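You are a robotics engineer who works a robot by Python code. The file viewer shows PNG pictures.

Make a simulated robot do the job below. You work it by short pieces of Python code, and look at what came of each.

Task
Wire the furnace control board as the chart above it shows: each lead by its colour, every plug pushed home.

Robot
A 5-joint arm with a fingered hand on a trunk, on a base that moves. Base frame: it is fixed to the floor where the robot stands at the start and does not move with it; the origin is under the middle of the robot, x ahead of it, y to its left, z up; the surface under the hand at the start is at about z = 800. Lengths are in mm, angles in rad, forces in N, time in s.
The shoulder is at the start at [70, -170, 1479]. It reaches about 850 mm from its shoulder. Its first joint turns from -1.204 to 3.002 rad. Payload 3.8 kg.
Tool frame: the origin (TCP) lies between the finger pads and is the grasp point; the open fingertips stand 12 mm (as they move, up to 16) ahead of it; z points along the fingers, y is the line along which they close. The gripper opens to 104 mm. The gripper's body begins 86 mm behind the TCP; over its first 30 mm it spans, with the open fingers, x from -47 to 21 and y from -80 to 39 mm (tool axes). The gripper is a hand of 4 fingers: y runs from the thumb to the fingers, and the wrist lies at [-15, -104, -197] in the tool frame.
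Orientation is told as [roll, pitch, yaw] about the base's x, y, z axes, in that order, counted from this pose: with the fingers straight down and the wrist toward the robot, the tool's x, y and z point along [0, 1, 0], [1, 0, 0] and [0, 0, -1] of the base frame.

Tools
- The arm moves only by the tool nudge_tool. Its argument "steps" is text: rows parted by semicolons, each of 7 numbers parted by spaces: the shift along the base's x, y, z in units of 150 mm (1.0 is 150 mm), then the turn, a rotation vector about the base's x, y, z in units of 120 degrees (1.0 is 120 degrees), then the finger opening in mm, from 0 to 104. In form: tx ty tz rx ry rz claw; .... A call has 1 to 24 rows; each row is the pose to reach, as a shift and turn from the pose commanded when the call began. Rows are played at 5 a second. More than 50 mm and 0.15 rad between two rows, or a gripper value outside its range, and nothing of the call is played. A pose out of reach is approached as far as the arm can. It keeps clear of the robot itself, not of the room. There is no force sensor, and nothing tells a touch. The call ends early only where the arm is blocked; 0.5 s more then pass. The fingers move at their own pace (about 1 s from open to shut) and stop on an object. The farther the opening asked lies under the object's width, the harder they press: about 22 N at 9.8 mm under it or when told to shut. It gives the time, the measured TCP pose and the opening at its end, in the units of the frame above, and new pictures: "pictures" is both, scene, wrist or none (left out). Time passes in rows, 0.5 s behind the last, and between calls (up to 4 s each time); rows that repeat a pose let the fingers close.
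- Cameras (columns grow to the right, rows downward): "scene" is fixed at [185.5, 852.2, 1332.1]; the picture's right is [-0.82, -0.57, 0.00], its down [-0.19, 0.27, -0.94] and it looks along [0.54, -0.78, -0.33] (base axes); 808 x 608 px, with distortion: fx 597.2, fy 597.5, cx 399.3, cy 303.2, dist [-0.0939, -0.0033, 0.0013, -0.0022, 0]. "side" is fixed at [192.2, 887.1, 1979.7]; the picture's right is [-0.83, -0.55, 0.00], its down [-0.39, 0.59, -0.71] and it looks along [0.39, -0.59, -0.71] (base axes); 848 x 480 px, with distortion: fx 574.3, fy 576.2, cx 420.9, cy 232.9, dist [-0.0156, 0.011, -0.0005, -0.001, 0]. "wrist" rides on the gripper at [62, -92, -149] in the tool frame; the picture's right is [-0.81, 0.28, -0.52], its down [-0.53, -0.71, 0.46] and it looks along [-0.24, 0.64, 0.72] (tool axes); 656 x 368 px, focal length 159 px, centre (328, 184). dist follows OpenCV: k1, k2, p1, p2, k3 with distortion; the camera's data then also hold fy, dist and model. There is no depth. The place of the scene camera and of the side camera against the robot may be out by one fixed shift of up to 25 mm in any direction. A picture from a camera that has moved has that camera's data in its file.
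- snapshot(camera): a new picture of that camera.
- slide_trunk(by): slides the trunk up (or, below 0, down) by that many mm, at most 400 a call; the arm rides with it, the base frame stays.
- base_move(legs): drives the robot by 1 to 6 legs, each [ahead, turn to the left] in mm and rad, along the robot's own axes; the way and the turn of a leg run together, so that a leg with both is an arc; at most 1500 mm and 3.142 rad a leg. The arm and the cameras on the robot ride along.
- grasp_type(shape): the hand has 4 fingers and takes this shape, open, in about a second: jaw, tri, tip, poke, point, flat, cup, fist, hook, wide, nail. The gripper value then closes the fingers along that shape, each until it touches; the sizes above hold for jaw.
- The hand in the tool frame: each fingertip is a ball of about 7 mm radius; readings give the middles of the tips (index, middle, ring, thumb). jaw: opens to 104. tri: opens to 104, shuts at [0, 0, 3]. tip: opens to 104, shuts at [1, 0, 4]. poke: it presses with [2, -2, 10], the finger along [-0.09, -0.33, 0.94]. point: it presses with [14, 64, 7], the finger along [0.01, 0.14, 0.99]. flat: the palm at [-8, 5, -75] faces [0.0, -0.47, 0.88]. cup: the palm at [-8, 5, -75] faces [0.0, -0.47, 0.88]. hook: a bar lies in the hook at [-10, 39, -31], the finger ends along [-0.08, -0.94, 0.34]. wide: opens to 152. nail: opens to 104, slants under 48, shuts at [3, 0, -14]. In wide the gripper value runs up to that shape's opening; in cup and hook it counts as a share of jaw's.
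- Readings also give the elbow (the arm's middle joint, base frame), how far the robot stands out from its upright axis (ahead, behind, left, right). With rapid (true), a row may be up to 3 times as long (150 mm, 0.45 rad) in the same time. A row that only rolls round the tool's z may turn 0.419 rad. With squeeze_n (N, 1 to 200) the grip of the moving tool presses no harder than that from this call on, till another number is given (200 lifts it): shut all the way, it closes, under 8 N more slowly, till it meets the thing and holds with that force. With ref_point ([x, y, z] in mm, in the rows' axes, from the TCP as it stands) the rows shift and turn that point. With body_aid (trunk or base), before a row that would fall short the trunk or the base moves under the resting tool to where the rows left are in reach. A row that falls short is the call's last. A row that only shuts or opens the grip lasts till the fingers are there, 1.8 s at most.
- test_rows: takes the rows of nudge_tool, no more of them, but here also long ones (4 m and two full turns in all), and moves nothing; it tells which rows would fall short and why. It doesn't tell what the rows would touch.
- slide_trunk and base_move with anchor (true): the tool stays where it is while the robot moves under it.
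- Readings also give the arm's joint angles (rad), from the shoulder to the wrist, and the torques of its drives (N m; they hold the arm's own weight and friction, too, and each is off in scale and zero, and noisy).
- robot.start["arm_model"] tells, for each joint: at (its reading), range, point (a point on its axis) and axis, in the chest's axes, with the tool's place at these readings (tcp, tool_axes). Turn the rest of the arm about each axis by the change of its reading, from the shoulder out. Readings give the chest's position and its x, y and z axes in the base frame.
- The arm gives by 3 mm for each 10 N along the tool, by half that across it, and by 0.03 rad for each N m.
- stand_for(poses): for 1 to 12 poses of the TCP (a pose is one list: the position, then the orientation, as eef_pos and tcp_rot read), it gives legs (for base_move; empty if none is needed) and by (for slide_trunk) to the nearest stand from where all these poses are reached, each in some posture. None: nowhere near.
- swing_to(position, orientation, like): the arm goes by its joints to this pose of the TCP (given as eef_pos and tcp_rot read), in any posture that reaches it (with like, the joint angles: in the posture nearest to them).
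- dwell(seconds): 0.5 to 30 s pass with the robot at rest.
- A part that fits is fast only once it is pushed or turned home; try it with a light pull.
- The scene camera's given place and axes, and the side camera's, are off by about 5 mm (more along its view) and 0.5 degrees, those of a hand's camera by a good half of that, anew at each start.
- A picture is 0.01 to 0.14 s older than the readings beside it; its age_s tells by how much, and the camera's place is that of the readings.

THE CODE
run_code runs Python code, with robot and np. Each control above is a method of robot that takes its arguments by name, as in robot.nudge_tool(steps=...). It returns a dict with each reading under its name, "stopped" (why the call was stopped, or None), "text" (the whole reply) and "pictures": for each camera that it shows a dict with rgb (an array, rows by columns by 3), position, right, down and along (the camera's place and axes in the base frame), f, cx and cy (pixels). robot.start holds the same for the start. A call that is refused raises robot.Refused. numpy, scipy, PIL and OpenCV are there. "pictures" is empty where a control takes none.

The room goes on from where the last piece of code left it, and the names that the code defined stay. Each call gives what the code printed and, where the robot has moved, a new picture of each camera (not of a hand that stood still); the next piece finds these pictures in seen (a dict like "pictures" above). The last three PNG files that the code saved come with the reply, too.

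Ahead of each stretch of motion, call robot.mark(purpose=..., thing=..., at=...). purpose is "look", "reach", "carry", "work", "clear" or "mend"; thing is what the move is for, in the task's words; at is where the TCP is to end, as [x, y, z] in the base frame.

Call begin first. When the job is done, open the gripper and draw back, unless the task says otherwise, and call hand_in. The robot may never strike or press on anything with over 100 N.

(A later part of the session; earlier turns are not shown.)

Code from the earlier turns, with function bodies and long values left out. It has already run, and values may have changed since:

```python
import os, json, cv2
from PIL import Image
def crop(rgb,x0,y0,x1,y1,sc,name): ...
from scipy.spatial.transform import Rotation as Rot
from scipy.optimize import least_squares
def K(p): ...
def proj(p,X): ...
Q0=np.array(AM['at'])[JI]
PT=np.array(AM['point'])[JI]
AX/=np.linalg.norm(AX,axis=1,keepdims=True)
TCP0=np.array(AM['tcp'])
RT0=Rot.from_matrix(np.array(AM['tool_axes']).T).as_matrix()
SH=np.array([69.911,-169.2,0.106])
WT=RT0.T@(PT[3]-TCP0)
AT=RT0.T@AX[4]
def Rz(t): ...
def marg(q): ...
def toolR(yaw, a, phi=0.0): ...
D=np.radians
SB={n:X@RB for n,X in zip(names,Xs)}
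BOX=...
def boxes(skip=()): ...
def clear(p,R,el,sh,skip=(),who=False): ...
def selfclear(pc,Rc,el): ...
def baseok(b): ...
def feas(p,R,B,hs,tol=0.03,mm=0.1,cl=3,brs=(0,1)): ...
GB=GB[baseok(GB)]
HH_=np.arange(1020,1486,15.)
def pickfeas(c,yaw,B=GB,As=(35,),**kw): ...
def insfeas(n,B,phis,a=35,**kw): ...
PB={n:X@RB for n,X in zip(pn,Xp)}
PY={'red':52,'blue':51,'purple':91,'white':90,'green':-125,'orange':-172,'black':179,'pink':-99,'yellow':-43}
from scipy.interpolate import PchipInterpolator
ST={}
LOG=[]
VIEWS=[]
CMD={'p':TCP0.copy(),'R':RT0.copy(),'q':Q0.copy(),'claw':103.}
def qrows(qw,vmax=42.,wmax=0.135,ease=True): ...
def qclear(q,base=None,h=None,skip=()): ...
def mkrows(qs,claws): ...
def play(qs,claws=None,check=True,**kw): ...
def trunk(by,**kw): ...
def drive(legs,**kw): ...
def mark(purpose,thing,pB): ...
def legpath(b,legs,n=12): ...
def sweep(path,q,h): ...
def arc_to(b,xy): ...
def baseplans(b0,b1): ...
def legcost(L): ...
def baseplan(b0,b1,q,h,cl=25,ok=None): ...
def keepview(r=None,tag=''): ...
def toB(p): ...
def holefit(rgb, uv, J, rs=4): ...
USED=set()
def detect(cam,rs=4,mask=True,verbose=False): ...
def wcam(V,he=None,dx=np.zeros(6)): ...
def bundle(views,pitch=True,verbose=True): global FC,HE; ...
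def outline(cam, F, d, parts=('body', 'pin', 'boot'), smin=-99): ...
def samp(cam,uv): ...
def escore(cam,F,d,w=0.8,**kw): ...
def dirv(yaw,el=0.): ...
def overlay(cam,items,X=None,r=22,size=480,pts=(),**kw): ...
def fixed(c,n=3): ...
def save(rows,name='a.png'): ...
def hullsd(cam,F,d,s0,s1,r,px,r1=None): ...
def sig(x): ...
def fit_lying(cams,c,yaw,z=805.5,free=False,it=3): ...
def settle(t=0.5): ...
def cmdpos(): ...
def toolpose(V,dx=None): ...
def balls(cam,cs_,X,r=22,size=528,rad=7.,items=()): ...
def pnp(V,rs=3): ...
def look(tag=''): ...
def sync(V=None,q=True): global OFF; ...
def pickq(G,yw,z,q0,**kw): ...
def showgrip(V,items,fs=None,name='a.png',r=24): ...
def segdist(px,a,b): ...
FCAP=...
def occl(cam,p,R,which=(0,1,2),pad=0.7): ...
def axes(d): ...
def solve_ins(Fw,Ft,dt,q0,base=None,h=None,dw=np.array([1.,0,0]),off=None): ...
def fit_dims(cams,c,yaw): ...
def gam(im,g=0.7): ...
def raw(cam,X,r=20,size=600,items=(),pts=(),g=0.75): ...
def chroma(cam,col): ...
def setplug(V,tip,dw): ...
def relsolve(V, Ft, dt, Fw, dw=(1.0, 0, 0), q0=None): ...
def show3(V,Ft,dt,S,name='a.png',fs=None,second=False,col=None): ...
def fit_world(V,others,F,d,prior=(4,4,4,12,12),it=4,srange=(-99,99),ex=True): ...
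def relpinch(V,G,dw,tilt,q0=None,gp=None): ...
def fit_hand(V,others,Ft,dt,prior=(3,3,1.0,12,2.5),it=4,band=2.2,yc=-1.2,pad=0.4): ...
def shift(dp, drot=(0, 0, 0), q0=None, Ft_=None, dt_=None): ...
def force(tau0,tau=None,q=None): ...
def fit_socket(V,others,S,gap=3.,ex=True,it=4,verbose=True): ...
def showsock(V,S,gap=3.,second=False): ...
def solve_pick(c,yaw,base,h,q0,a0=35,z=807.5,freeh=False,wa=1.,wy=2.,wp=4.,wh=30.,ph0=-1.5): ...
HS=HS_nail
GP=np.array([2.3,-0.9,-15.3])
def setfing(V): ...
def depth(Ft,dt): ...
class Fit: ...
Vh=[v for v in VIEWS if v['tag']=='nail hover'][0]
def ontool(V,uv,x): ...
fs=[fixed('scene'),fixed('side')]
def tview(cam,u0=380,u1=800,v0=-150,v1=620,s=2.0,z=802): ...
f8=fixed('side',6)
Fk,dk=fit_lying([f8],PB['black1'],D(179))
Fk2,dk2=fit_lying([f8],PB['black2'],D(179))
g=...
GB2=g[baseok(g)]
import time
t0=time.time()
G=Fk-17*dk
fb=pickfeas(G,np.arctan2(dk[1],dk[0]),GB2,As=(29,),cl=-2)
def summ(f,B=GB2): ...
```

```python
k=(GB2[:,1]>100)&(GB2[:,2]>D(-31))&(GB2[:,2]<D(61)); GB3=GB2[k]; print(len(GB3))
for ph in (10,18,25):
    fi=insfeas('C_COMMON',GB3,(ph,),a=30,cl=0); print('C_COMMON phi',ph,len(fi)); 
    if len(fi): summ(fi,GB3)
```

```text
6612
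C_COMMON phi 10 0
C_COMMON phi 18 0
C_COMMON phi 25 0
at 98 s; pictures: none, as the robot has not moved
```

```python
def handclear(p,R,skip=(),n=4):
    c=p+HS[:,:3]@R.T; B,nm=boxes(skip); lo=B[:,0::2];hi=B[:,1::2]
    d=np.linalg.norm(np.maximum(np.maximum(lo-c[:,None],c[:,None]-hi),0),axis=-1)-HS[:,3:]
    o=np.argsort(d.min(1))[:n]; return [(int(i),nm[d[i].argmin()],round(float(d[i].min()),1)) for i in o]
G0=np.array([1,-1,-10.5])
def inspose(n,a,ph,gap=0):
    R=toolR(0,D(a),D(ph)); return SB[n]-[15+gap,0,0]-R@G0,R
for ph in (-10,0,10,18,25,32,40):
    p,R=inspose('C_COMMON',30,ph); print(ph,handclear(p,R),'cam',(p+R@[66,-101,-159]).round(),'wrist',(p+R@WT).round())
print(GP,SB['C_COMMON'],SB['T_POWER'])
```

```text
-10 [(0, 'ctrl', 8.3), (5, 'ctrl', 11.4), (1, 'ctrl', 12.6), (30, 'upper', 12.9)] cam [ 770.  602. 1005.] wrist [681. 604. 997.]
0 [(30, 'T_POWER', -6.4), (31, 'T_POWER', 1.7), (0, 'ctrl', 8.3), (5, 'ctrl', 11.4)] cam [ 770.  576. 1025.] wrist [ 681.  579. 1017.]
10 [(30, 'T_POWER', -4.0), (0, 'ctrl', 8.3), (31, 'T_POWER', 9.4), (5, 'ctrl', 11.4)] cam [ 770.  546. 1039.] wrist [ 681.  551. 1033.]
18 [(0, 'ctrl', 8.3), (2, 'C_POWER', 8.8), (30, 'upper', 9.1), (5, 'ctrl', 11.4)] cam [ 770.  521. 1048.] wrist [ 681.  527. 1042.]
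25 [(2, 'C_POWER', 4.0), (0, 'ctrl', 8.3), (30, 'upper', 9.1), (5, 'ctrl', 11.4)] cam [ 770.  498. 1052.] wrist [ 681.  504. 1046.]
32 [(2, 'C_POWER', 2.0), (3, 'C_POWER', 4.6), (0, 'ctrl', 8.3), (30, 'upper', 9.1)] cam [ 770.  475. 1053.] wrist [ 681.  482. 1049.]
40 [(3, 'C_POWER', -3.7), (2, 'C_POWER', 1.8), (4, 'C_POWER', 6.2), (0, 'ctrl', 8.3)] cam [ 770.  449. 1051.] wrist [ 681.  456. 1048.]
[  2.3  -0.9 -15.3] [803.368 475.572 863.448] [ 803.521  552.533 1013.457]
at 98 s; pictures: none, as the robot has not moved
```

```python
def insfeas(n,B,phis,a=30,hs=None,**kw):
    o=[]
    for ph in phis:
        p,R=inspose(n,a,ph); f=feas(p,R,B,HH_[::2] if hs is None else hs,tol=0.04,**kw); o.append(np.c_[f,np.full(len(f),ph)])
    return np.vstack(o)
for ph in (18,25):
    fi=insfeas('C_COMMON',GB3,(ph,),a=30,cl=-5); print('C_COMMON phi',ph,len(fi)); 
    if len(fi): summ(fi,GB3)
```

```text
C_COMMON phi 18 937
down psi 0.0 n 53 u 50.0 100.0 v 850.0 900.0 h 1020.0 1320.0 best [ 75. 850.] 1260.0 [ 0.73  0.39  0.89 -1.18  1.7 ]
down psi 15.0 n 189 u -25.0 75.0 v 725.0 900.0 h 1020.0 1350.0 best [ 50. 750.] 1320.0 [ 0.55  0.5   0.91 -1.14  1.97]
down psi 30.0 n 255 u -75.0 50.0 v 550.0 875.0 h 1020.0 1410.0 best [ 50. 725.] 1350.0 [ 0.48  0.54  0.88 -1.08  2.07]
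down psi 45.0 n 261 u -100.0 100.0 v 400.0 700.0 h 1020.0 1440.0 best [-25. 600.] 1290.0 [ 0.6   0.66  0.79 -1.22  2.19]
down psi 60.0 n 179 u -100.0 150.0 v 325.0 550.0 h 1020.0 1470.0 best [-50. 450.] 1260.0 [ 0.66  0.74  0.71 -1.31  2.33]
C_COMMON phi 25 1163
down psi -15.0 n 14 u 75.0 100.0 v 900.0 900.0 h 1020.0 1260.0 best [100. 900.] 1170.0 [ 0.98  0.22  0.81 -1.32  1.52]
down psi -0.0 n 114 u 25.0 100.0 v 775.0 900.0 h 1020.0 1290.0 best [ 50. 800.] 1230.0 [ 0.83  0.34  0.86 -1.26  1.74]
down psi 15.0 n 220 u -50.0 50.0 v 625.0 875.0 h 1020.0 1380.0 best [ 50. 675.] 1320.0 [ 0.56  0.41  0.98 -1.21  2.04]
down psi 30.0 n 270 u -75.0 50.0 v 500.0 800.0 h 1020.0 1440.0 best [ 50. 650.] 1350.0 [ 0.5   0.45  0.95 -1.14  2.13]
down psi 45.0 n 303 u -100.0 125.0 v 350.0 675.0 h 1020.0 1440.0 best [-25. 525.] 1290.0 [ 0.67  0.56  0.78 -1.23  2.24]
down psi 60.0 n 242 u -100.0 200.0 v 250.0 475.0 h 1020.0 1470.0 best [-50. 375.] 1230.0 [ 0.79  0.66  0.69 -1.35  2.36]
at 98 s; pictures: none, as the robot has not moved
```

```python
def best_per_base(f,score=None):
    s=marg(f[:,4:9]) if score is None else score
    o={}
    for r,x in zip(f,s):
        i=int(r[0])
        if i not in o or x>o[i][0]: o[i]=(x,r)
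    return o
k=(GB2[:,1]>200)&(GB2[:,1]<700)&(GB2[:,2]>D(4))&(GB2[:,2]<D(61)); GB3=GB2[k]; print(len(GB3))
yk=D(175)
fb=np.vstack([pickfeas(G,yk+D(dy),GB3,As=(28,),cl=-2,brs=(1,)) for dy in(-4,0,4)])
fi=insfeas('C_COMMON',GB3,(18,21,24),cl=-5,brs=(0,))
ft=insfeas('T_COMMON',GB3,(12,16,20,25,30,35),cl=-5,brs=(0,))
A,Bi,Ct=best_per_base(fb),best_per_base(fi),best_per_base(ft)
com=[i for i in A if i in Bi]
print(len(A),len(Bi),len(Ct),len(com))
for i in sorted(com,key=lambda i:-min(A[i][0],Bi[i][0]))[:25]:
    print((GB3[i]*[1,1,57.3]).round(),'pick h',A[i][1][1],A[i][1][4:9].round(2),'| ins h',Bi[i][1][1],Bi[i][1][4:10].round(2),'| T',(Ct[i][1][[1,9]] if i in Ct else None))
```

```text
2520
356 366 672 0
at 98 s; pictures: none, as the robot has not moved
```

```python
ia=[i for i in A if A[i][0]>0.15]; ib=[i for i in Bi if Bi[i][0]>0.2]
a_=GB3[ia];b_=GB3[ib]
def bdist(a,b):
    d=b[None,:,:2]-a[:,None,:2]; L=np.linalg.norm(d,axis=-1); th=np.arctan2(d[...,1],d[...,0]); mid=(a[:,None,2]+b[None,:,2])/2
    lat=np.abs(np.sin(th-mid))*L
    return L+np.abs(b[None,:,2]-a[:,None,2])*300+np.sqrt(lat)*40,L,lat
c,L,lat=bdist(a_,b_); c0=bdist(ST['base'][None],a_)[0][0]
tot=c+c0[:,None]
seen_=set()
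for j in np.argsort(tot.ravel())[:400]:
    i1,i2=np.unravel_index(j,tot.shape)
    if i1 in seen_: continue
    seen_.add(i1); 
    if len(seen_)>12: break
    print(round(tot[i1,i2]),(a_[i1]*[1,1,57.3]).round(),A[ia[i1]][1][[1,4,5,6,7,8]].round(2),'->',(b_[i2]*[1,1,57.3]).round(),Bi[ib[i2]][1][[1,4,5,6,7,8,9]].round(2),round(L[i1,i2]),round(lat[i1,i2]))
```

```text
427 [ 25. 575.   5.] [1020.     -1.      2.27    1.13    1.52    1.35] -> [ 25. 575.  30.] [1290.      0.56    0.45    1.06   -1.35    2.17   24.  ] 0 0
482 [  0. 550.  10.] [1020.     -0.96    2.2     1.14    1.5     1.41] -> [  0. 550.  35.] [1320.      0.63    0.48    0.81   -1.19    2.21   24.  ] 0 0
494 [-50. 525.  20.] [1035.     -0.99    2.07    0.99    1.54    1.43] -> [-50. 525.  40.] [1230.      0.8     0.59    0.75   -1.32    2.16   24.  ] 0 0
505 [-25. 525.  15.] [1035.     -0.97    2.15    1.12    1.47    1.43] -> [-25. 525.  35.] [1200.      0.78    0.5     0.98   -1.49    2.14   24.  ] 0 0
528 [ 25. 550.   5.] [1020.     -0.96    2.29    1.23    1.44    1.39] -> [ 25. 550.  30.] [1200.      0.64    0.45    1.27   -1.63    2.14   24.  ] 0 0
572 [  0. 525.  10.] [1020.     -0.92    2.22    1.23    1.42    1.44] -> [  0. 525.  35.] [1260.      0.64    0.48    1.01   -1.41    2.21   24.  ] 0 0
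576 [-50. 500.  20.] [1050.     -1.      2.09    1.08    1.45    1.44] -> [-50. 500.  40.] [1200.      0.84    0.56    0.81   -1.41    2.16   24.  ] 0 0
612 [-25. 500.  15.] [1035.     -0.94    2.17    1.21    1.4     1.46] -> [-25. 500.  40.] [1290.      0.72    0.51    0.73   -1.23    2.24   24.  ] 0 0
641 [ 25. 525.   5.] [1020.     -0.93    2.32    1.32    1.37    1.42] -> [ 25. 525.  35.] [1290.      0.54    0.46    1.09   -1.4     2.26   24.  ] 0 0
660 [-75. 475.  25.] [1050.     -0.98    2.03    1.04    1.46    1.48] -> [-75. 475.  45.] [1170.      0.96    0.63    0.66   -1.39    2.14   24.  ] 0 0
662 [ 50. 525.   5.] [1050.     -0.94    2.26    1.41    1.28    1.39] -> [ 50. 525.  35.] [1320.      0.45    0.44    1.15   -1.37    2.3    24.  ] 0 0
665 [ 25. 500.  10.] [1065.     -0.95    2.2     1.4     1.24    1.41] -> [ 25. 500.  35.] [1200.      0.62    0.46    1.28   -1.66    2.22   24.  ] 0 0
at 98 s; pictures: none, as the robot has not moved
```

```python
print([(i,v.get('tag')) for i,v in enumerate(VIEWS)][-18:])
print(Vh.keys(), Vh['tips'])
im=gam(Vh['cam']['rgb'],0.6)
crop(im,230,130,450,330,5,'a.png')
print(FCAP)
print(robot.start['text'][:1500])
```

```text
[(25, 'pull'), (26, 'opened'), (27, 'nail hover'), (28, 'hover red2'), (29, 'at red2'), (30, 'grip red2'), (31, 'rocked red2'), (32, 'carry red2'), (33, 'laid red2'), (34, 'nail at red2'), (35, 'nail grip red2'), (36, 'nail lifted red2'), (37, 'pre T_POWER'), (38, 'near T_POWER'), (39, 'tip in T_POWER'), (40, 'push T_POWER'), (41, 'push T_POWER 2'), (42, 'pull T_POWER')]
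dict_keys(['pic', 'p', 'R', 'q', 'och', 'Rch', 'tips', 'tag', 'obs', 'dx', 'rms', 'tp', 'tR', 'cam']) [[  2.6  18.  -14.6]
 [ -9.1  -4.3 -48.3]
 [-24.6  -7.3 -55.5]
 [  1.8 -19.9 -16.2]]
[((np.float64(3.3), np.float64(-13.7), np.float64(-15.3)), (1, np.float64(-30.7), -22), 7.8, 8.6), ((1, np.float64(-30.7), -22), (0, -36, -52), 8.6, 10.5), ((0, -36, -52), (0, -30, -80), 12, 17), ((0.5, 13, 4.2), (3, 21, -14), 7.5, 8.2), ((3, 21, -14), (8, 36, -35), 8.2, 9)]
clock: 0.0
eef_pos: [501.9, -320.1, 1152.2]
tcp_rot: [0.0, 0.002, -0.001]
opening: 103.3
shape: jaw
fingertips: [[6.5, 58.5, 2.1], [-11.1, 58.9, 4.0], [-28.0, 59.0, 0.0], [0.2, -58.9, 2.2]]
joint angles: [-0.925, 2.407, 0.0, 2.004, 0.0, -0.433, 2.407]
joint torques: [10.11, 6.62, -0.33, -1.38, -0.02, -0.47, 0.04]
elbow: [289.3, -396.3, 1607.6]
trunk travel left (down, up): [-931.0, 9.0]
robot x, y, heading: [-1.7, -2.4, -0.003]
stands out: [577.0, 272.0, 309.0, 473.0]
chest position: [0.5, -0.7, 1480.0]
chest axes: [[1.0, 0.0, -0.0001], [0.0, 1.0, 0.0002], [0.0001, -0.0002, 1.0]]
at 98 s; pictures: a.png
```

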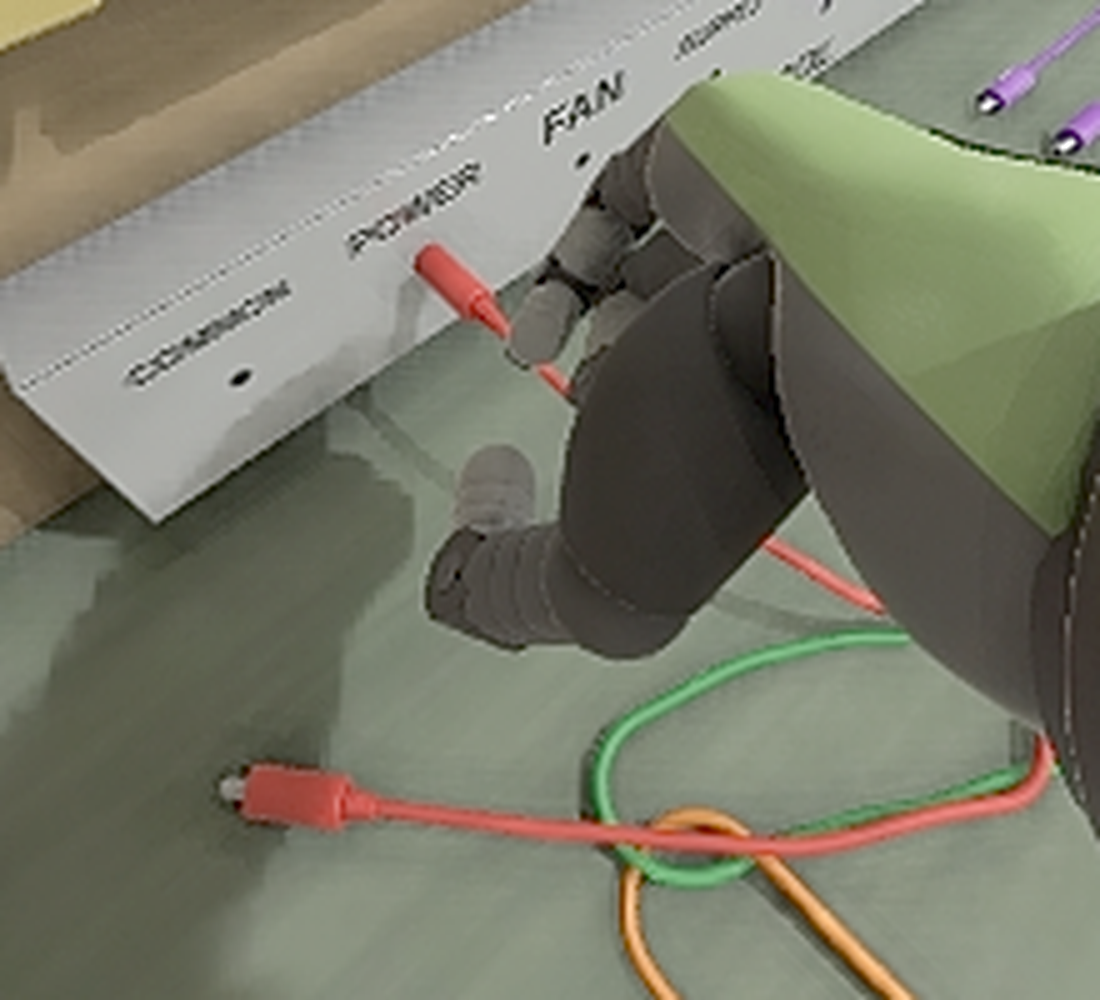

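```python
for x in (-1,1,3): 
    ip=ontool(Vh,(324,246),x); print(x,ip,'len',np.linalg.norm(ip-Vh['tips'][3]).round(1),'index DIP',ontool(Vh,(230+560/5,130+278/5),x+3))
q0=np.array([-0.96,2.2,1.14,1.5,1.41])
for b in [(3.4,596.6,p) for p in(-10,-5,0,5,10,17)]+[(0,550,10),(0,550,15),(-30,560,12),(40,600,-3),(-20,530,15)]:
    b=np.array([b[0],b[1],D(b[2])]); q,h,e,er=solve_pick(G,yk,b,1040,q0,a0=29,z=806.5,freeh=True,wh=1e3)
    print((b*[1,1,57.3]).round(),q.round(2),round(h),e,er,qclear(q,b,h),baseok(b))
```

```text
-1 [ -1.  -39.1 -12. ] len 19.9 index DIP [  2.   33.1 -18.8]
1 [  1.  -40.8 -16.2] len 20.9 index DIP [  4.  29. -23.]
3 [  3.  -42.4 -20.4] len 22.9 index DIP [  6.   25.  -27.3]
[  3. 597. -10.] [-0.74  2.53  1.72  0.45  1.22] 1019 [-16.  -19.2  14.8] 0.2 ((-6.2, 0, 'table'), 206) True
[  3. 597.  -5.] [-0.73  2.31  1.57  0.77  1.03] 1019 [-11.3  -7.6   4.5] 0.08 ((0.1, 0, 'table'), 242) True
[  3. 597.   0.] [-0.87  2.3   1.29  1.19  1.11] 1019 [ 5.  -1.3  1.5] 0.03 ((2.4, 0, 'table'), 250) True
[  3. 597.   5.] [-0.99  2.26  1.08  1.47  1.19] 1019 [17.6  0.1 -0.3] 0.01 ((3.7, 0, 'table'), 260) True
[  3. 597.  10.] [-1.08  2.2   0.92  1.67  1.25] 1019 [27.1  0.1 -1.3] 0.0 ((2.5, 5, 'table'), 270) True
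[  3. 597.  17.] [-1.13  2.01  0.85  1.7   1.26] 1051 [30.3 -3.9 -3.2] 0.01 ((1.1, 5, 'table'), 287) True
[  0. 550.  10.] [-1.    2.23  1.1   1.55  1.33] 1019 [28.   0.  -1.4] 0.0 ((2.4, 15, 'table'), 264) True
[  0. 550.  15.] [-1.11  2.12  1.06  1.51  1.27] 1072 [29.  -0.  -1.5] 0.0 ((1.8, 15, 'table'), 277) True
[-30. 560.  12.] [-0.99  2.19  1.02  1.52  1.28] 1019 [21.2 -0.1 -0.9] 0.01 ((3.2, 5, 'table'), 267) True
[ 40. 600.  -3.] [-0.91  2.36  1.29  1.28  1.13] 1019 [11.5  0.2  0.9] 0.03 ((2.9, 0, 'table'), 244) True
[-20. 530.  15.] [-1.03  2.17  1.07  1.55  1.35] 1034 [29.   0.  -1.5] 0.0 ((1.8, 15, 'table'), 271) True
at 98 s; pictures: none, as the robot has not moved
```

```python
Ft0=G0+15*np.array([np.cos(D(30)),0,np.sin(D(30))]); dt0=np.array([np.cos(D(30)),0,np.sin(D(30))])
qd=np.array([0.6,0.5,1.0,-1.3,2.1])
for ps in (28,32,36):
    b=np.array([3.4,596.6,D(ps)])
    for h in (1230,1300,1360):
        o=[]
        for n in ('C_COMMON','T_COMMON'):
            q,ph,er=solve_ins(SB[n],Ft0,dt0,qd,b,h); o.append((ph,er,q.round(2).tolist(),qclear(q,b,h)[0]))
        print(ps,h,*o)
b=np.array([3.4,596.6,D(32)])
for c in ((720,335),(630,520),(640,440),(600,480)):
    for h in (1170,1230,1300):
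        q,hh,e,er=solve_pick(c,D(30),b,h,qd,a0=29,z=806.5,wy=0.01); print(c,h,'yaw',round(30+e[1]),e[[0,2]],er,q.round(2),qclear(q,b,h)[0])
```

```text
28 1230 (24.3, 0.0, [0.68, 0.47, 1.06, -1.45, 2.09], (-2.9, 30, 'upper')) (25.6, 0.0, [0.88, 0.49, 1.26, -1.81, 2.01], (8.2, 0, 'upper'))
28 1300 (26.2, 0.0, [0.67, 0.44, 0.84, -1.21, 2.12], (-2.9, 30, 'upper')) (25.2, 0.0, [0.77, 0.47, 1.2, -1.66, 2.06], (8.2, 0, 'upper'))
28 1360 (28.9, 0.0, [0.77, 0.41, 0.45, -0.9, 2.11], (-2.9, 30, 'upper')) (25.7, 0.0, [0.71, 0.45, 1.1, -1.51, 2.09], (8.2, 0, 'upper'))
32 1230 (20.4, 0.0, [0.62, 0.55, 1.11, -1.48, 2.12], (-2.9, 30, 'upper')) (21.5, 0.0, [0.82, 0.58, 1.31, -1.84, 2.02], (8.2, 0, 'upper'))
32 1300 (22.7, 0.0, [0.61, 0.51, 0.9, -1.25, 2.16], (-2.9, 30, 'upper')) (21.1, 0.0, [0.71, 0.56, 1.25, -1.69, 2.08], (8.2, 0, 'upper'))
32 1360 (25.6, 0.0, [0.68, 0.47, 0.57, -0.97, 2.16], (-2.9, 30, 'upper')) (21.8, 0.0, [0.65, 0.53, 1.15, -1.54, 2.12], (8.2, 0, 'upper'))
36 1230 (16.2, 0.0, [0.55, 0.62, 1.15, -1.51, 2.16], (-3.1, 30, 'T_POWER')) (17.0, 0.0, [0.76, 0.67, 1.34, -1.87, 2.03], (4.8, 29, 'shelf'))
36 1300 (19.0, 0.0, [0.54, 0.58, 0.94, -1.28, 2.2], (-2.9, 30, 'upper')) (16.7, 0.0, [0.65, 0.64, 1.28, -1.72, 2.1], (3.9, 29, 'shelf'))
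36 1360 (22.3, 0.0, [0.6, 0.53, 0.65, -1.02, 2.21], (-2.9, 30, 'upper')) (17.6, 0.0, [0.58, 0.61, 1.19, -1.57, 2.16], (6.8, 29, 'shelf'))
(720, 335) 1170 yaw 6 [29.  -1.5] 0.0 [ 0.18  0.81  1.46 -1.5   2.09] (1.8, 15, 'table')
(720, 335) 1230 yaw 18 [29.  -1.5] 0.0 [ 0.09  0.78  1.36 -1.2   2.02] (1.8, 15, 'table')
(720, 335) 1300 yaw 31 [29.  -1.5] 0.0 [ 0.07  0.72  1.13 -0.79  1.86] (1.8, 15, 'table')
(630, 520) 1170 yaw 48 [29.  -1.5] 0.0 [-0.04  0.64  1.98 -1.38  1.68] (1.8, 15, 'table')
(630, 520) 1230 yaw 55 [29.  -1.5] 0.0 [-0.1   0.6   1.83 -1.1   1.61] (1.8, 15, 'table')
(630, 520) 1300 yaw 61 [29.  -1.5] 0.0 [-0.11  0.53  1.59 -0.81  1.48] (1.8, 15, 'table')
(640, 440) 1170 yaw 29 [29.  -1.5] 0.0 [-0.08  0.78  1.93 -1.51  1.99] (1.8, 15, 'table')
(640, 440) 1230 yaw 41 [29.  -1.5] 0.0 [-0.18  0.75  1.79 -1.16  1.9 ] (1.8, 15, 'table')
(640, 440) 1300 yaw 52 [29.  -1.5] 0.0 [-0.18  0.67  1.55 -0.79  1.72] (1.8, 15, 'table')
(600, 480) 1170 yaw 41 [29.  -1.5] 0.0 [-0.19  0.76  2.08 -1.44  1.91] (1.8, 15, 'table')
(600, 480) 1230 yaw 52 [29.  -1.5] 0.0 [-0.27  0.73  1.92 -1.09  1.8 ] (1.8, 15, 'table')
(600, 480) 1300 yaw 60 [29.  -1.5] 0.0 [-0.26  0.63  1.68 -0.77  1.62] (1.8, 15, 'table')
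at 98 s; pictures: none, as the robot has not moved
```

```python
def fkv(Q):
    Q=np.asarray(Q,float); n=len(Q); R=np.tile(np.eye(3),(n,1,1)); t=np.zeros((n,3))
    for i in range(5):
        if i==2: el=R@PT[i]+t
        Ri=Rot.from_rotvec(np.outer(Q[:,i]-Q0[i],AX[i])).as_matrix(); t=np.einsum('nij,nj->ni',R,PT[i]-Ri@PT[i])+t; R=R@Ri
    return R@TCP0+t,R@RT0,el
def worldv(Q,base=None,h=None):
    base=ST['base'] if base is None else base; h=ST['h'] if h is None else h
    p,R,el=fkv(Q); Rb=Rz(base[2]); o=np.array([base[0],base[1],h]); return p@Rb.T+o,Rb@R,el@Rb.T+o,np.broadcast_to(Rb@SH+o,p.shape),(p,R,el)
def plan(qa,qb,base=None,h=None,N=12,cl=35,cor=None,init=None,skip=(),wl=1.0):
    qa=np.array(qa,float);qb=np.array(qb,float); s=np.linspace(0,1,N+2)
    Q=qa+(qb-qa)*s[:,None] if init is None else PchipInterpolator(np.linspace(0,1,len(init)+2),np.vstack([qa,init,qb]))(s)
    def cle(Q):
        p,R,el,sh,c=worldv(Q,base,h); return clear(p,R,el,sh,skip),selfclear(*c),p,R
    c0=cle(np.array([qa,qb]))[0]; need=np.minimum(cl,np.minimum(c0[0]+s*250,c0[1]+(1-s)*250))
    def f(x):
        Q=np.vstack([qa,x.reshape(-1,5),qb]); c,sc,p,R=cle(Q)
        r=[np.diff(Q,axis=0).ravel()*10,np.diff(p,axis=0).ravel()*wl/25,np.diff(Q,2,axis=0).ravel()*25,np.maximum(need-c,0)/2,np.maximum(45-sc,0)/2,np.maximum(0.06-marg(Q[1:-1]),0)*200]
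        if cor is not None: r.append(np.ravel(cor(p,R,s)))
        return np.concatenate(r)
    x=least_squares(f,Q[1:-1].ravel(),max_nfev=40).x; return np.vstack([qa,x.reshape(-1,5),qb])
def report(Q,base=None,h=None,every=1,skip=()):
    p,R,el,sh,c=worldv(Q,base,h); cl=clear(p,R,el,sh,skip); sc=selfclear(*c); d=R@dt0
    for i in range(0,len(Q),every): print(i,Q[i].round(2),'tcp',p[i].round(),'yaw %.0f el %.0f'%(np.degrees(np.arctan2(d[i,1],d[i,0])),np.degrees(np.arcsin(d[i,2]))),'elbow',el[i].round(),'cl %.0f self %.0f'%(cl[i],sc[i]))
    print('rows',len(Q),'min clear %.1f'%cl.min(),'self %.0f'%sc.min(),'marg %.2f'%marg(Q).min())
# release path
q1=shift(np.array([1.5,-0.5,0])); up=np.array([-0.25,-0.6,0.76])
q2=shift(np.array([1.5,-0.5,0])+up*14); q3=shift(np.array([-22,-22,26]),q0=q2); q4=shift(np.array([-75,-45,40]),q0=q3)
report(np.array([q1,q2,q3,q4]))
bP=np.array([3.4,596.6,D(10.5)])
Gn=Fk2-19*dk2+np.array([0,0,0])
qn,hP,e,er=solve_pick(Gn,D(172),bP,1022,q0,a0=27,z=850); print(qn,e,er)
for z in (806.5,830): 
    for g_,y_ in ((Gn,172),(Gn+[-4,-28,0],170),(G,174)): print(z,*[np.round(x,2) for x in solve_pick(g_,D(y_),bP,1022,q0,a0=28,z=z)])
t0=time.time(); Q=plan(q4,qn,N=14,init=[[0.5,0.8,1.8,-1.2,2.0],[-0.2,1.55,2.0,0.1,1.7],[-0.8,2.1,1.5,1.1,1.4]]); print(time.time()-t0); report(Q)
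```

```text
0 [ 0.96  0.18  1.09 -1.61  2.05] tcp [ 795.  560. 1006.] yaw 2 el 3 elbow [ 416.  484. 1087.] cl -0 self 181
1 [ 0.96  0.19  1.13 -1.66  2.03] tcp [ 791.  551. 1016.] yaw 2 el 2 elbow [ 417.  480. 1087.] cl 8 self 182
2 [ 0.92  0.21  1.27 -1.77  2.02] tcp [ 771.  538. 1031.] yaw 2 el 2 elbow [ 411.  471. 1076.] cl 28 self 180
3 [ 0.81  0.25  1.58 -1.97  2.  ] tcp [ 718.  514. 1045.] yaw 2 el 2 elbow [ 392.  451. 1047.] cl 47 self 173
rows 4 min clear -0.5 self 173 marg 0.04
[-1.105  2.147  0.7    1.908  1.29 ] [31.  -0.1 -1.8] 0.0
806.5 [-1.13  2.12  0.79  1.75  1.21] 1022 [26.5  0.  -1.4] 0.0
806.5 [-1.13  2.07  0.71  1.76  1.17] 1022 [22.9 -0.  -1.1] 0.01
806.5 [-1.08  2.18  0.92  1.67  1.26] 1022 [27.4  0.  -1.4] 0.0
830 [-1.12  2.14  0.74  1.84  1.26] 1022 [29.2 -0.  -1.6] 0.0
830 [-1.12  2.09  0.66  1.85  1.21] 1022 [25.3 -0.  -1.3] 0.0
830 [-1.06  2.19  0.88  1.76  1.31] 1022 [30.1 -0.1 -1.7] 0.0
1.5706307888031006
0 [ 0.81  0.25  1.58 -1.97  2.  ] tcp [ 718.  514. 1045.] yaw 2 el 2 elbow [ 392.  451. 1047.] cl 47 self 173
1 [ 0.68  0.33  1.63 -1.7   1.96] tcp [ 742.  476. 1030.] yaw 6 el 13 elbow [ 367.  415. 1022.] cl 56 self 173
2 [ 0.55  0.42  1.67 -1.42  1.91] tcp [ 755.  441. 1021.] yaw 13 el 23 elbow [ 339.  377. 1004.] cl 40 self 179
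3 [ 0.42  0.53  1.69 -1.15  1.86] tcp [ 758.  410. 1017.] yaw 24 el 29 elbow [310. 336. 997.] cl 35 self 190
4 [ 0.29  0.64  1.69 -0.87  1.82] tcp [ 753.  382. 1015.] yaw 37 el 31 elbow [ 281.  293. 1001.] cl 37 self 207
5 [ 0.17  0.77  1.67 -0.6   1.77] tcp [ 743.  358. 1014.] yaw 52 el 28 elbow [ 257.  250. 1018.] cl 45 self 228
6 [ 0.05  0.91  1.62 -0.33  1.73] tcp [ 727.  337. 1013.] yaw 66 el 22 elbow [ 238.  211. 1046.] cl 58 self 250
7 [-0.06  1.06  1.57 -0.07  1.68] tcp [ 708.  318. 1013.] yaw 78 el 12 elbow [ 226.  179. 1085.] cl 76 self 270
8 [-0.17  1.21  1.49  0.19  1.63] tcp [ 685.  300. 1013.] yaw 89 el 2 elbow [ 223.  154. 1131.] cl 94 self 290
9 [-0.28  1.37  1.41  0.45  1.59] tcp [ 659.  283. 1014.] yaw 101 el -7 elbow [ 227.  141. 1179.] cl 116 self 305
10 [-0.39  1.52  1.31  0.7   1.54] tcp [ 631.  265. 1017.] yaw 114 el -15 elbow [ 240.  138. 1225.] cl 137 self 311
11 [-0.51  1.66  1.2   0.95  1.49] tcp [ 602.  248. 1022.] yaw 128 el -19 elbow [ 259.  145. 1266.] cl 158 self 310
12 [-0.65  1.8   1.09  1.19  1.44] tcp [ 573.  233. 1030.] yaw 143 el -20 elbow [ 284.  160. 1297.] cl 177 self 303
13 [-0.79  1.93  0.96  1.43  1.39] tcp [ 545.  222. 1040.] yaw 156 el -16 elbow [ 314.  182. 1315.] cl 193 self 292
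14 [-0.94  2.04  0.83  1.67  1.34] tcp [ 520.  215. 1052.] yaw 168 el -9 elbow [ 345.  208. 1319.] cl 199 self 283
15 [-1.1   2.15  0.7   1.91  1.29] tcp [ 500.  215. 1067.] yaw 179 el 1 elbow [ 375.  236. 1310.] cl 176 self 275
rows 16 min clear 34.9 self 173 marg 0.04
at 98 s; pictures: none, as the robot has not moved
```

```python
seen_=set()
for l in LOG:
    if l.get('shape') in('nail','tip') and (l['shape'],round(l['opening'])) not in seen_:
        seen_.add((l['shape'],round(l['opening']))); T=np.array(l['fingertips']); print(l['shape'],l['opening'],T[0],T[3],T[1])
t=robot.test_rows(steps='0 0 0 0 0 0 50'); print({k:v for k,v in t.items() if k not in('text','pictures')})
for ps in (10.5,12,13.5):
    bP=np.array([3.4,596.6,D(ps)])
    for g_,y_,z in ((G+[0,12,0],174,823),(G+[2,38,0],172,823),(G+[2,20,0],169,806.5)): print(ps,*[np.round(x,2) for x in solve_pick(g_,D(y_),bP,1025,q0,a0=29.5,z=z,freeh=(z<810),wh=1e3)])
```

```text
tip 103.4 [ 1.8 58.4  3.4] [  0.2 -58.9   2.2] [ -9.2  -3.9 -42.2]
tip 29.0 [ 0.6 18.7  3.7] [  0.7 -22.7   2.9] [-10.1  -4.7 -47.7]
tip 27.3 [ 0.6 21.8  4.4] [  0.  -19.8   3.1] [ -8.8  -3.9 -46.4]
tip 14.3 [ 0.  14.5  4.8] [  0.8 -16.4   2.9] [ -8.8  -3.9 -46.4]
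tip 6.3 [2.2 7.8 4.2] [  1.4 -13.2   3. ] [ -7.8  -2.7 -57.3]
tip 4.0 [1.8 1.6 1.6] [ 0.6 -5.9  0.7] [ -7.6  -1.8 -59. ]
tip 26.0 [ 0.3 19.6  4.7] [  0.  -21.3   2.7] [ -7.9  -4.3 -47.2]
tip 9.3 [ 0.4 12.   4. ] [  0.3 -12.9   3.2] [ -7.4  -3.5 -49. ]
tip 7.7 [2.1 9.9 3.9] [  0.2 -12.1   3.3] [ -8.9  -2.2 -59.1]
tip 6.8 [1.1 9.9 4.3] [ -0.5 -11.9   2.8] [ -7.8  -3.4 -59.1]
tip 5.3 [0.5 8.5 4. ] [  0.  -10.3   3.3] [ -7.8  -3.4 -59.1]
nail 95.0 [-0.1 55.2  3.5] [ -0.2 -58.2   2.1] [ -9.2  -4.4 -48.3]
nail 28.8 [  2.3  20.1 -14.1] [  2.7 -23.5 -15.3] [ -9.3  -3.6 -47.2]
nail 24.2 [  2.6  18.  -14.6] [  1.8 -19.9 -16.2] [ -9.1  -4.3 -48.3]
tip 96.2 [-0.3 56.2  3.6] [  0.6 -56.5   3.1] [ -9.2  -4.3 -47.3]
tip 28.3 [ 0.8 20.1  3.7] [ -0.8 -20.9   3. ] [ -9.2  -4.3 -47.3]
tip 32.0 [ 0.4 21.4  4.2] [  0.7 -24.2   2.4] [ -7.7  -3.6 -49. ]
tip 31.1 [ 0.4 21.4  4.2] [  0.  -23.2   2.3] [ -9.   -4.1 -47.6]
nail 91.1 [ 0.1 58.8  2.4] [  0.1 -58.8   2.6] [ -9.   -4.1 -47.6]
nail 23.2 [  3.4  17.  -15.1] [  1.8 -18.9 -16.3] [ -9.5  -3.4 -47.1]
nail 9.1 [  4.8  11.  -14. ] [  2.8 -12.8 -16. ] [ -8.2  -4.1 -51.7]
nail 7.7 [  4.4   9.9 -13.6] [  1.6 -12.9 -15.1] [ -7.9  -2.5 -56.6]
nail 7.1 [  4.4   9.9 -13.6] [  3.1 -13.9 -15.8] [ -8.7  -1.7 -57.9]
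nail 6.1 [  3.4  10.1 -12.7] [  1.7 -11.  -15. ] [ -8.   -2.4 -59.3]
{'stopped': None, 'every row is in reach': '', 'fingertips at the last pose, as now bent (base frame)': [[901.0, 324.0, 1010.0], [865.0, 321.0, 1042.0], [848.0, 328.0, 1040.0], [902.0, 341.0, 1025.0]]}
10.5 [-1.06  2.2   0.94  1.7   1.32] 1025 [30.1 -0.  -1.5] 0.0
10.5 [-0.99  2.2   1.06  1.61  1.39] 1025 [30.4 -0.  -1.6] 0.0
10.5 [-1.    2.16  1.02  1.58  1.38] 1019.0 [28.4 -0.  -1.4] 0.0
12 [-1.08  2.17  0.9   1.75  1.33] 1025 [32.5 -0.1 -1.7] 0.0
12 [-1.02  2.18  1.01  1.66  1.41] 1025 [33.2 -0.1 -1.8] 0.0
12 [-1.03  2.13  1.    1.59  1.37] 1030.39 [29.5  0.  -1.5] 0.0
13.5 [-1.1   2.15  0.86  1.79  1.34] 1025 [34.8 -0.2 -1.9] 0.01
13.5 [-1.04  2.15  0.98  1.71  1.42] 1025 [35.7 -0.1 -1.9] 0.01
13.5 [-1.06  2.09  0.99  1.57  1.34] 1047.08 [29.5  0.  -1.5] 0.0
at 98 s; pictures: scene, wrist, side
```

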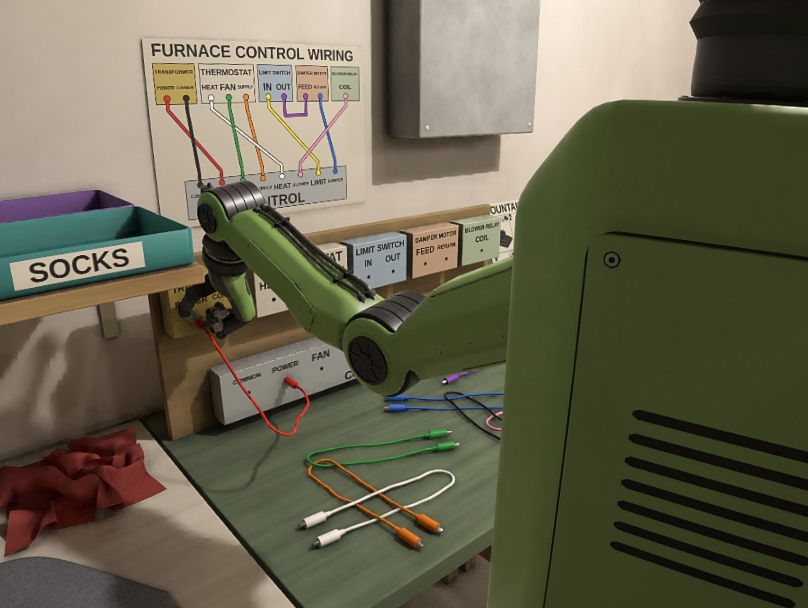

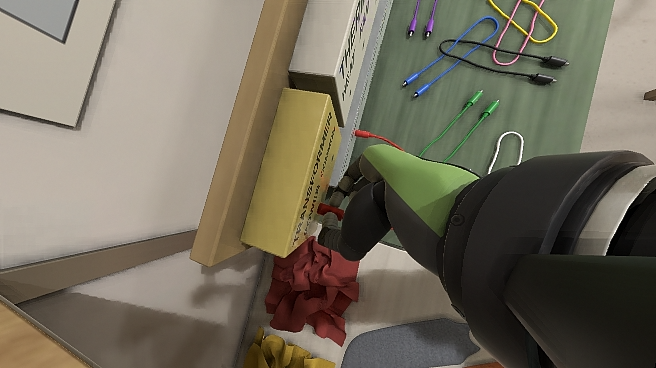

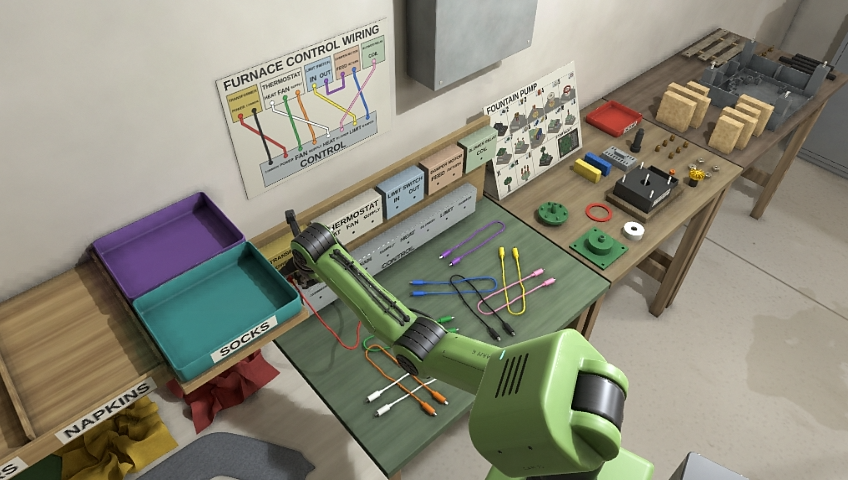

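```python
bP=ST['base'].copy()
for h in (1050,1065,1080):
    for g_,y_,z in ((G+[0,12,0],174,823),(G+[2,38,0],172,823),(G+[2,22,0],169,806.5),(G+[2,22,0],174,806.5),(G+[2,22,0],164,806.5)): print(h,y_,*[np.round(x,2) for x in solve_pick(g_,D(y_),bP,h,q0,a0=29.5,z=z)])
```

```text
1050 174 [-1.13  2.05  0.84  1.77  1.33] 1050 [35.2 -2.4 -2.7] 0.01
1050 172 [-1.11  2.08  0.93  1.73  1.4 ] 1050 [37.9 -0.1 -2. ] 0.01
1050 169 [-1.11  2.03  0.92  1.67  1.37] 1050 [34.1  0.  -1.8] 0.0
1050 174 [-1.13  2.05  0.9   1.69  1.31] 1050 [33.5 -1.8 -2.4] 0.01
1050 164 [-1.07  1.99  0.94  1.63  1.44] 1050 [34.5  0.2 -1.8] 0.0
1065 174 [-1.13  2.03  0.87  1.71  1.3 ] 1065 [32.9 -2.7 -2.7] 0.01
1065 172 [-1.12  2.07  0.95  1.67  1.36] 1065 [35.7 -0.1 -1.9] 0.01
1065 169 [-1.12  2.02  0.94  1.6   1.33] 1065 [31.8  0.  -1.6] 0.0
1065 174 [-1.13  2.04  0.93  1.62  1.28] 1065 [30.9 -2.  -2.4] 0.01
1065 164 [-1.08  1.98  0.97  1.57  1.4 ] 1065 [32.3  0.1 -1.6] 0.0
1080 174 [-1.13  2.02  0.91  1.64  1.27] 1080 [30.4 -3.  -2.7] 0.01
1080 172 [-1.12  2.06  0.98  1.61  1.33] 1080 [33.3 -0.  -1.7] 0.0
1080 169 [-1.12  2.01  0.97  1.54  1.3 ] 1080 [29.3 -0.  -1.5] 0.0
1080 174 [-1.13  2.02  0.97  1.55  1.25] 1080 [28.3 -2.2 -2.4] 0.01
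1080 164 [-1.08  1.97  0.99  1.5   1.37] 1080 [29.9  0.  -1.5] 0.0
at 98 s; pictures: none, as the robot has not moved
```

```python
def withgp(gp,fn,*a,**k):
    global GP
    old=GP; GP=np.array(gp,float)
    try: return fn(*a,**k)
    finally: GP=old
TH52=[0.5,-33,3]
mid=(Fk-14*dk)+np.array([-dk[1],dk[0],0])*19.5; print(mid)
qn,_,e,er=withgp(TH52,solve_pick,mid+[6,6,0],D(170),bP,1080,q0,a0=30,z=850); print(qn,e,er,qclear(qn,bP,1080))
q4=shift(np.array([-62,-48,40]),q0=q3)
Q=plan(q4,qn,N=14,cl=45,init=[[0.5,0.8,1.8,-1.2,2.0],[-0.2,1.55,2.0,0.1,1.7],[-0.8,2.1,1.5,1.1,1.4]])
rows=qrows(np.vstack([q2,q3,Q])); report(rows,every=6)
mark('clear','red lead plug in TRANSFORMER POWER',worldv(q4[None])[0][0])
play([q1,q1,q2,*qrows([q2,q3,q4],vmax=25,ease=False)],[14,24,24]+[24]*len(qrows([q2,q3,q4],vmax=25,ease=False)),squeeze_n=8)
USED.add('T_POWER')
V=look('released T_POWER'); showsock(V,SB['T_POWER'],0.5)
```

```text
[464.871 177.572 805.5  ]
[-1.085  2.056  0.837  1.758  1.387] [33.7 -0.1 -1.7] 0.0 ((59.5, 15, 'table'), 283)
0 [ 0.94  0.2   1.22 -1.73  2.02] tcp [ 779.  543. 1027.] yaw 2 el 2 elbow [ 413.  474. 1080.] cl 20 self 181
6 [ 0.45  0.47  1.68 -1.29  1.9 ] tcp [750. 424. 997.] yaw 17 el 24 elbow [317. 356. 994.] cl 44 self 183
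12 [ 0.02  0.87  1.66 -0.41  1.76] tcp [714. 345. 983.] yaw 61 el 23 elbow [ 228.  218. 1034.] cl 70 self 245
18 [-0.34  1.33  1.44  0.4   1.64] tcp [641. 290. 979.] yaw 100 el -3 elbow [ 219.  141. 1167.] cl 131 self 302
24 [-0.73  1.78  1.12  1.19  1.5 ] tcp [543. 237. 994.] yaw 142 el -13 elbow [ 283.  158. 1286.] cl 194 self 305
rows 30 min clear 20.5 self 173 marg 0.07
t 100.7 stop None | tcp [ 729.4  512.9 1046.6] meas-cmd [-1.3  1.3  1.6] [ 0.003  0.002 -0.003] open 23.7 | base [  2.9 596.9  17.1] h 1252.9 | q [ 0.833  0.253  1.527 -1.939  2.002] dq [-0.004 -0.004  0.013 -0.01   0.008]
view 5 holes rms 0.08 dx [ 0.148 -2.277 -0.479  0.     0.    -0.   ] tcp [ 728.1  511.4 1045.6] vs reading [-1.4 -1.5 -1. ]
gap -0.3 yaw -2.4 pitch 2.3 [-0.3  0.1] sd [0.2 0.4 0.9]
camera to face 101 in tool [ 26.8 -13.8  74.6] [0.88 0.06 0.46]
at 101 s; pictures: scene, wrist, side, a.png
```

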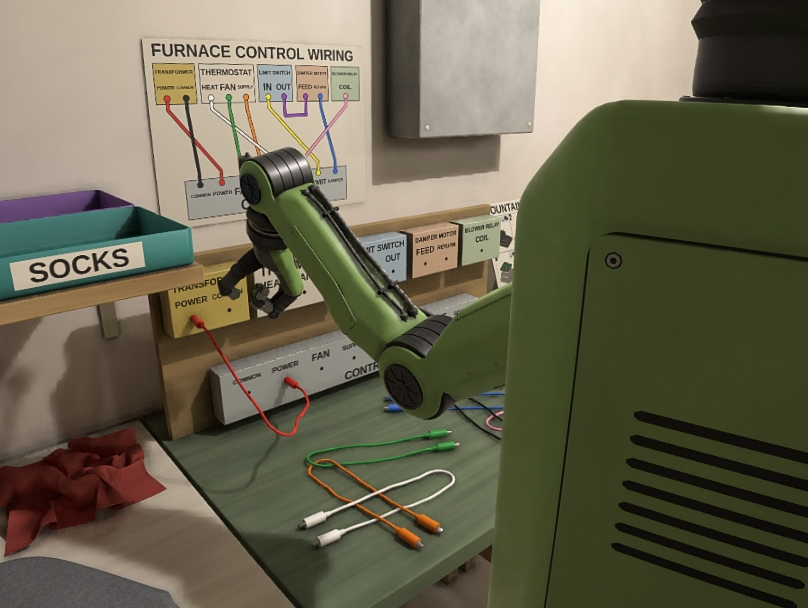

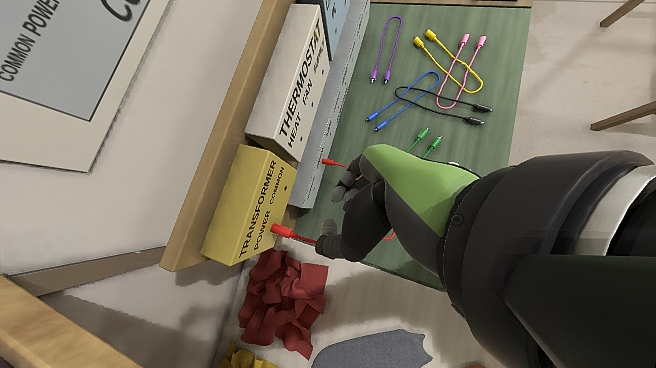

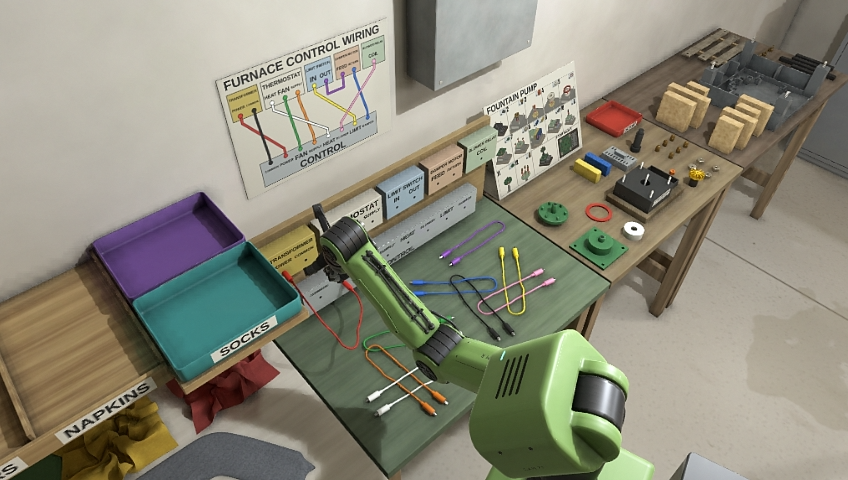

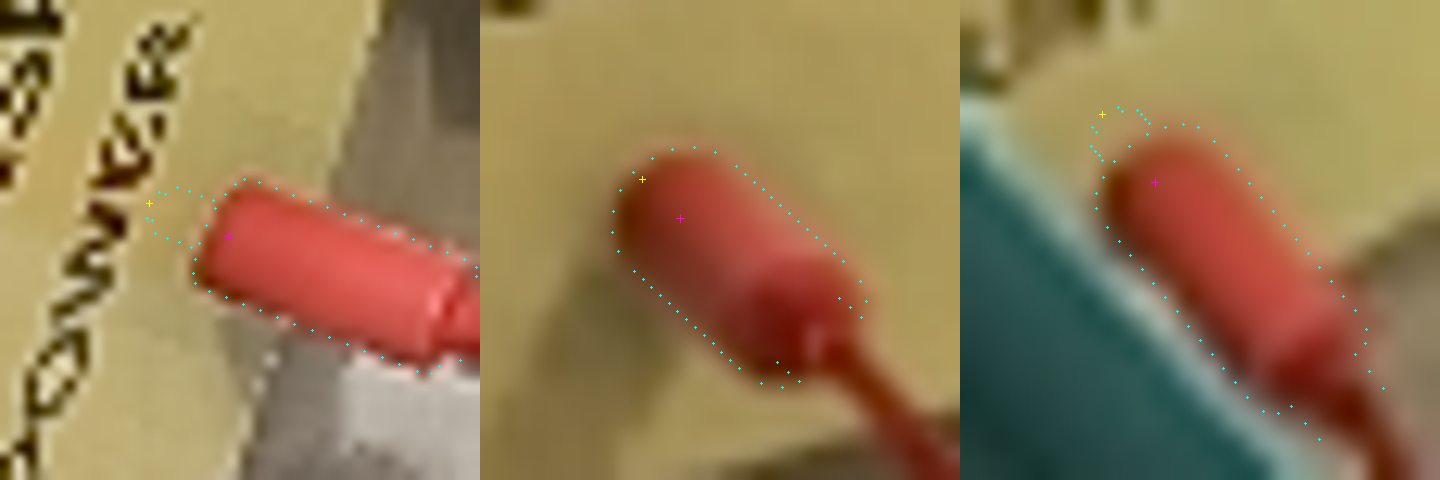

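```python
sync(V)
Q=plan(CMD['q'],qn,N=14,cl=50,init=Q[[4,8,12]])
rows=qrows(Q); report(rows,every=100)
mark('reach','black lead, first plug',mid+[0,30,15])
play(rows,np.linspace(24,52,len(rows)).clip(27,52))
trunk(1080-ST['h'])
V=look('hover black1'); print(ST['tips'])
```

```text
0 [ 0.77  0.28  1.56 -1.85  1.99] tcp [ 735.  500. 1035.] yaw 3 el 6 elbow [ 386.  439. 1041.] cl 57 self 173
rows 28 min clear 49.3 self 173 marg 0.07
t 107.1 stop None | tcp [ 479.2  214.6 1025.8] meas-cmd [-0.3 -0.7 -4.2] [ 0.002 -0.007  0.002] open 51.6 | base [  4.2 596.1  17.1] h 1257.2 | q [-1.087  2.054  0.838  1.751  1.377] dq [-0.002 -0.002  0.001 -0.007 -0.01 ]
t 109.6 stop None | tcp [479.1 213.7 849.5] meas-cmd [ 1.1 -1.1  0.2] [-0.    -0.008 -0.001] open 51.6 | base [  2.7 595.8  17.1] h 1076.2 | q [-1.087  2.054  0.833  1.756  1.379] dq [-0.002 -0.002 -0.004 -0.002 -0.008]
view 1 holes rms 0.02 dx [ 0.261 -0.294 -0.168 -0.001  0.    -0.001] tcp [477.8 213.  848.9] vs reading [-1.3 -0.7 -0.6]
[[ -0.1  32.3 -10.8]
 [ -8.5  -2.9 -47. ]
 [-24.9  -7.5 -55.9]
 [  0.  -32.5 -12.7]]
at 110 s; pictures: scene, wrist, side
```

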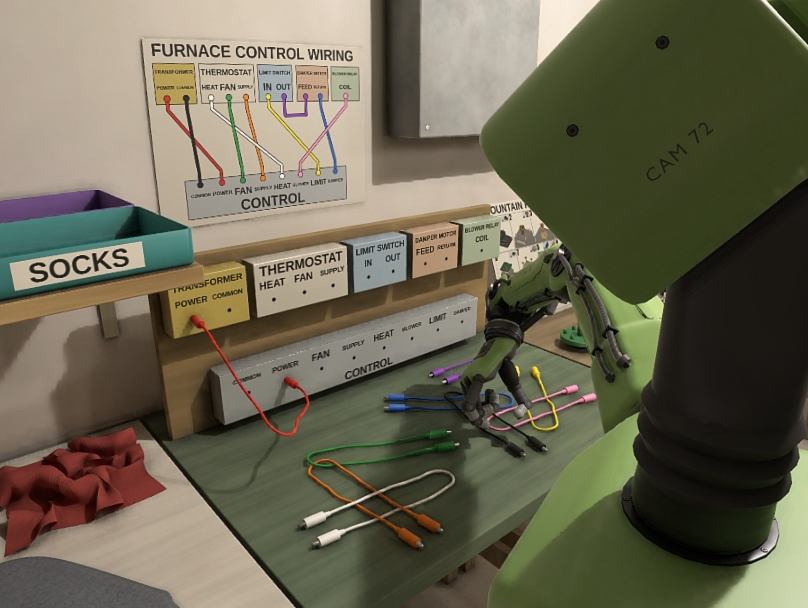

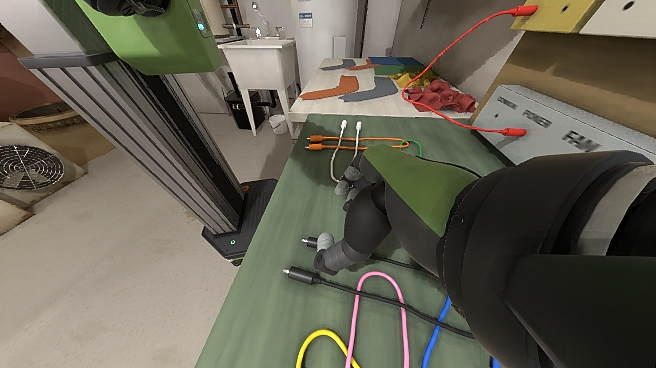

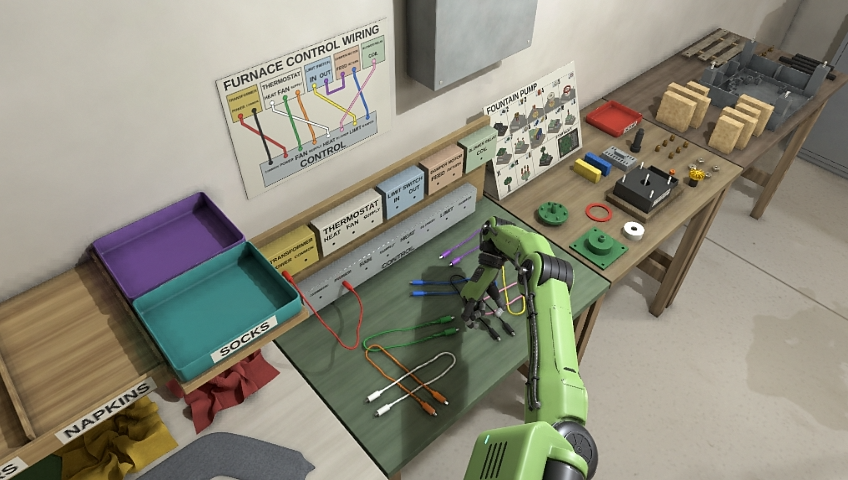

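```python
fs=[fixed('scene',5),fixed('side',5)]
Fk2w,dk2w=fit_lying([V['cam']],Fk2-13.75*dk2,D(171)); print('black2 wrist',Fk2w,np.degrees(np.arctan2(dk2w[1],dk2w[0])))
Fk2s,dk2s=fit_lying(fs,Fk2-13.75*dk2,D(171)); print('black2 fixed',Fk2s,np.degrees(np.arctan2(dk2s[1],dk2s[0])))
Fks,dks=fit_lying(fs,Fk-13.75*dk,D(174)); print('black1 fixed',Fks,np.degrees(np.arctan2(dks[1],dks[0])))
T=V['tp']+V['tips'][[0,3]]@V['tR'].T
br=lambda im:np.clip((im/255.)**0.6*255,0,255).astype(np.uint8)
it=[(Fks,dks),(Fk2w,dk2w)]
save([[br(balls(V['cam'],T,T[1],r=48,size=768,items=it)),br(balls(fs[0],T,T[1],r=48,size=768,items=it))]])
print(np.round(proj(V['cam'],T[1])[0]),np.round(proj(fs[0],T[1])[0]),T)
```

```text
black2 wrist [439.    161.425 805.5  ] 170.16467878588048
black2 fixed [438.298 162.067 805.5  ] 167.02719374533888
black1 fixed [451.709 199.374 805.5  ] 171.7142969832499
[325. 239.] [518. 412.] [[489.337 243.471 858.787]
 [478.884 179.491 858.559]]
at 110 s; pictures: a.png
```

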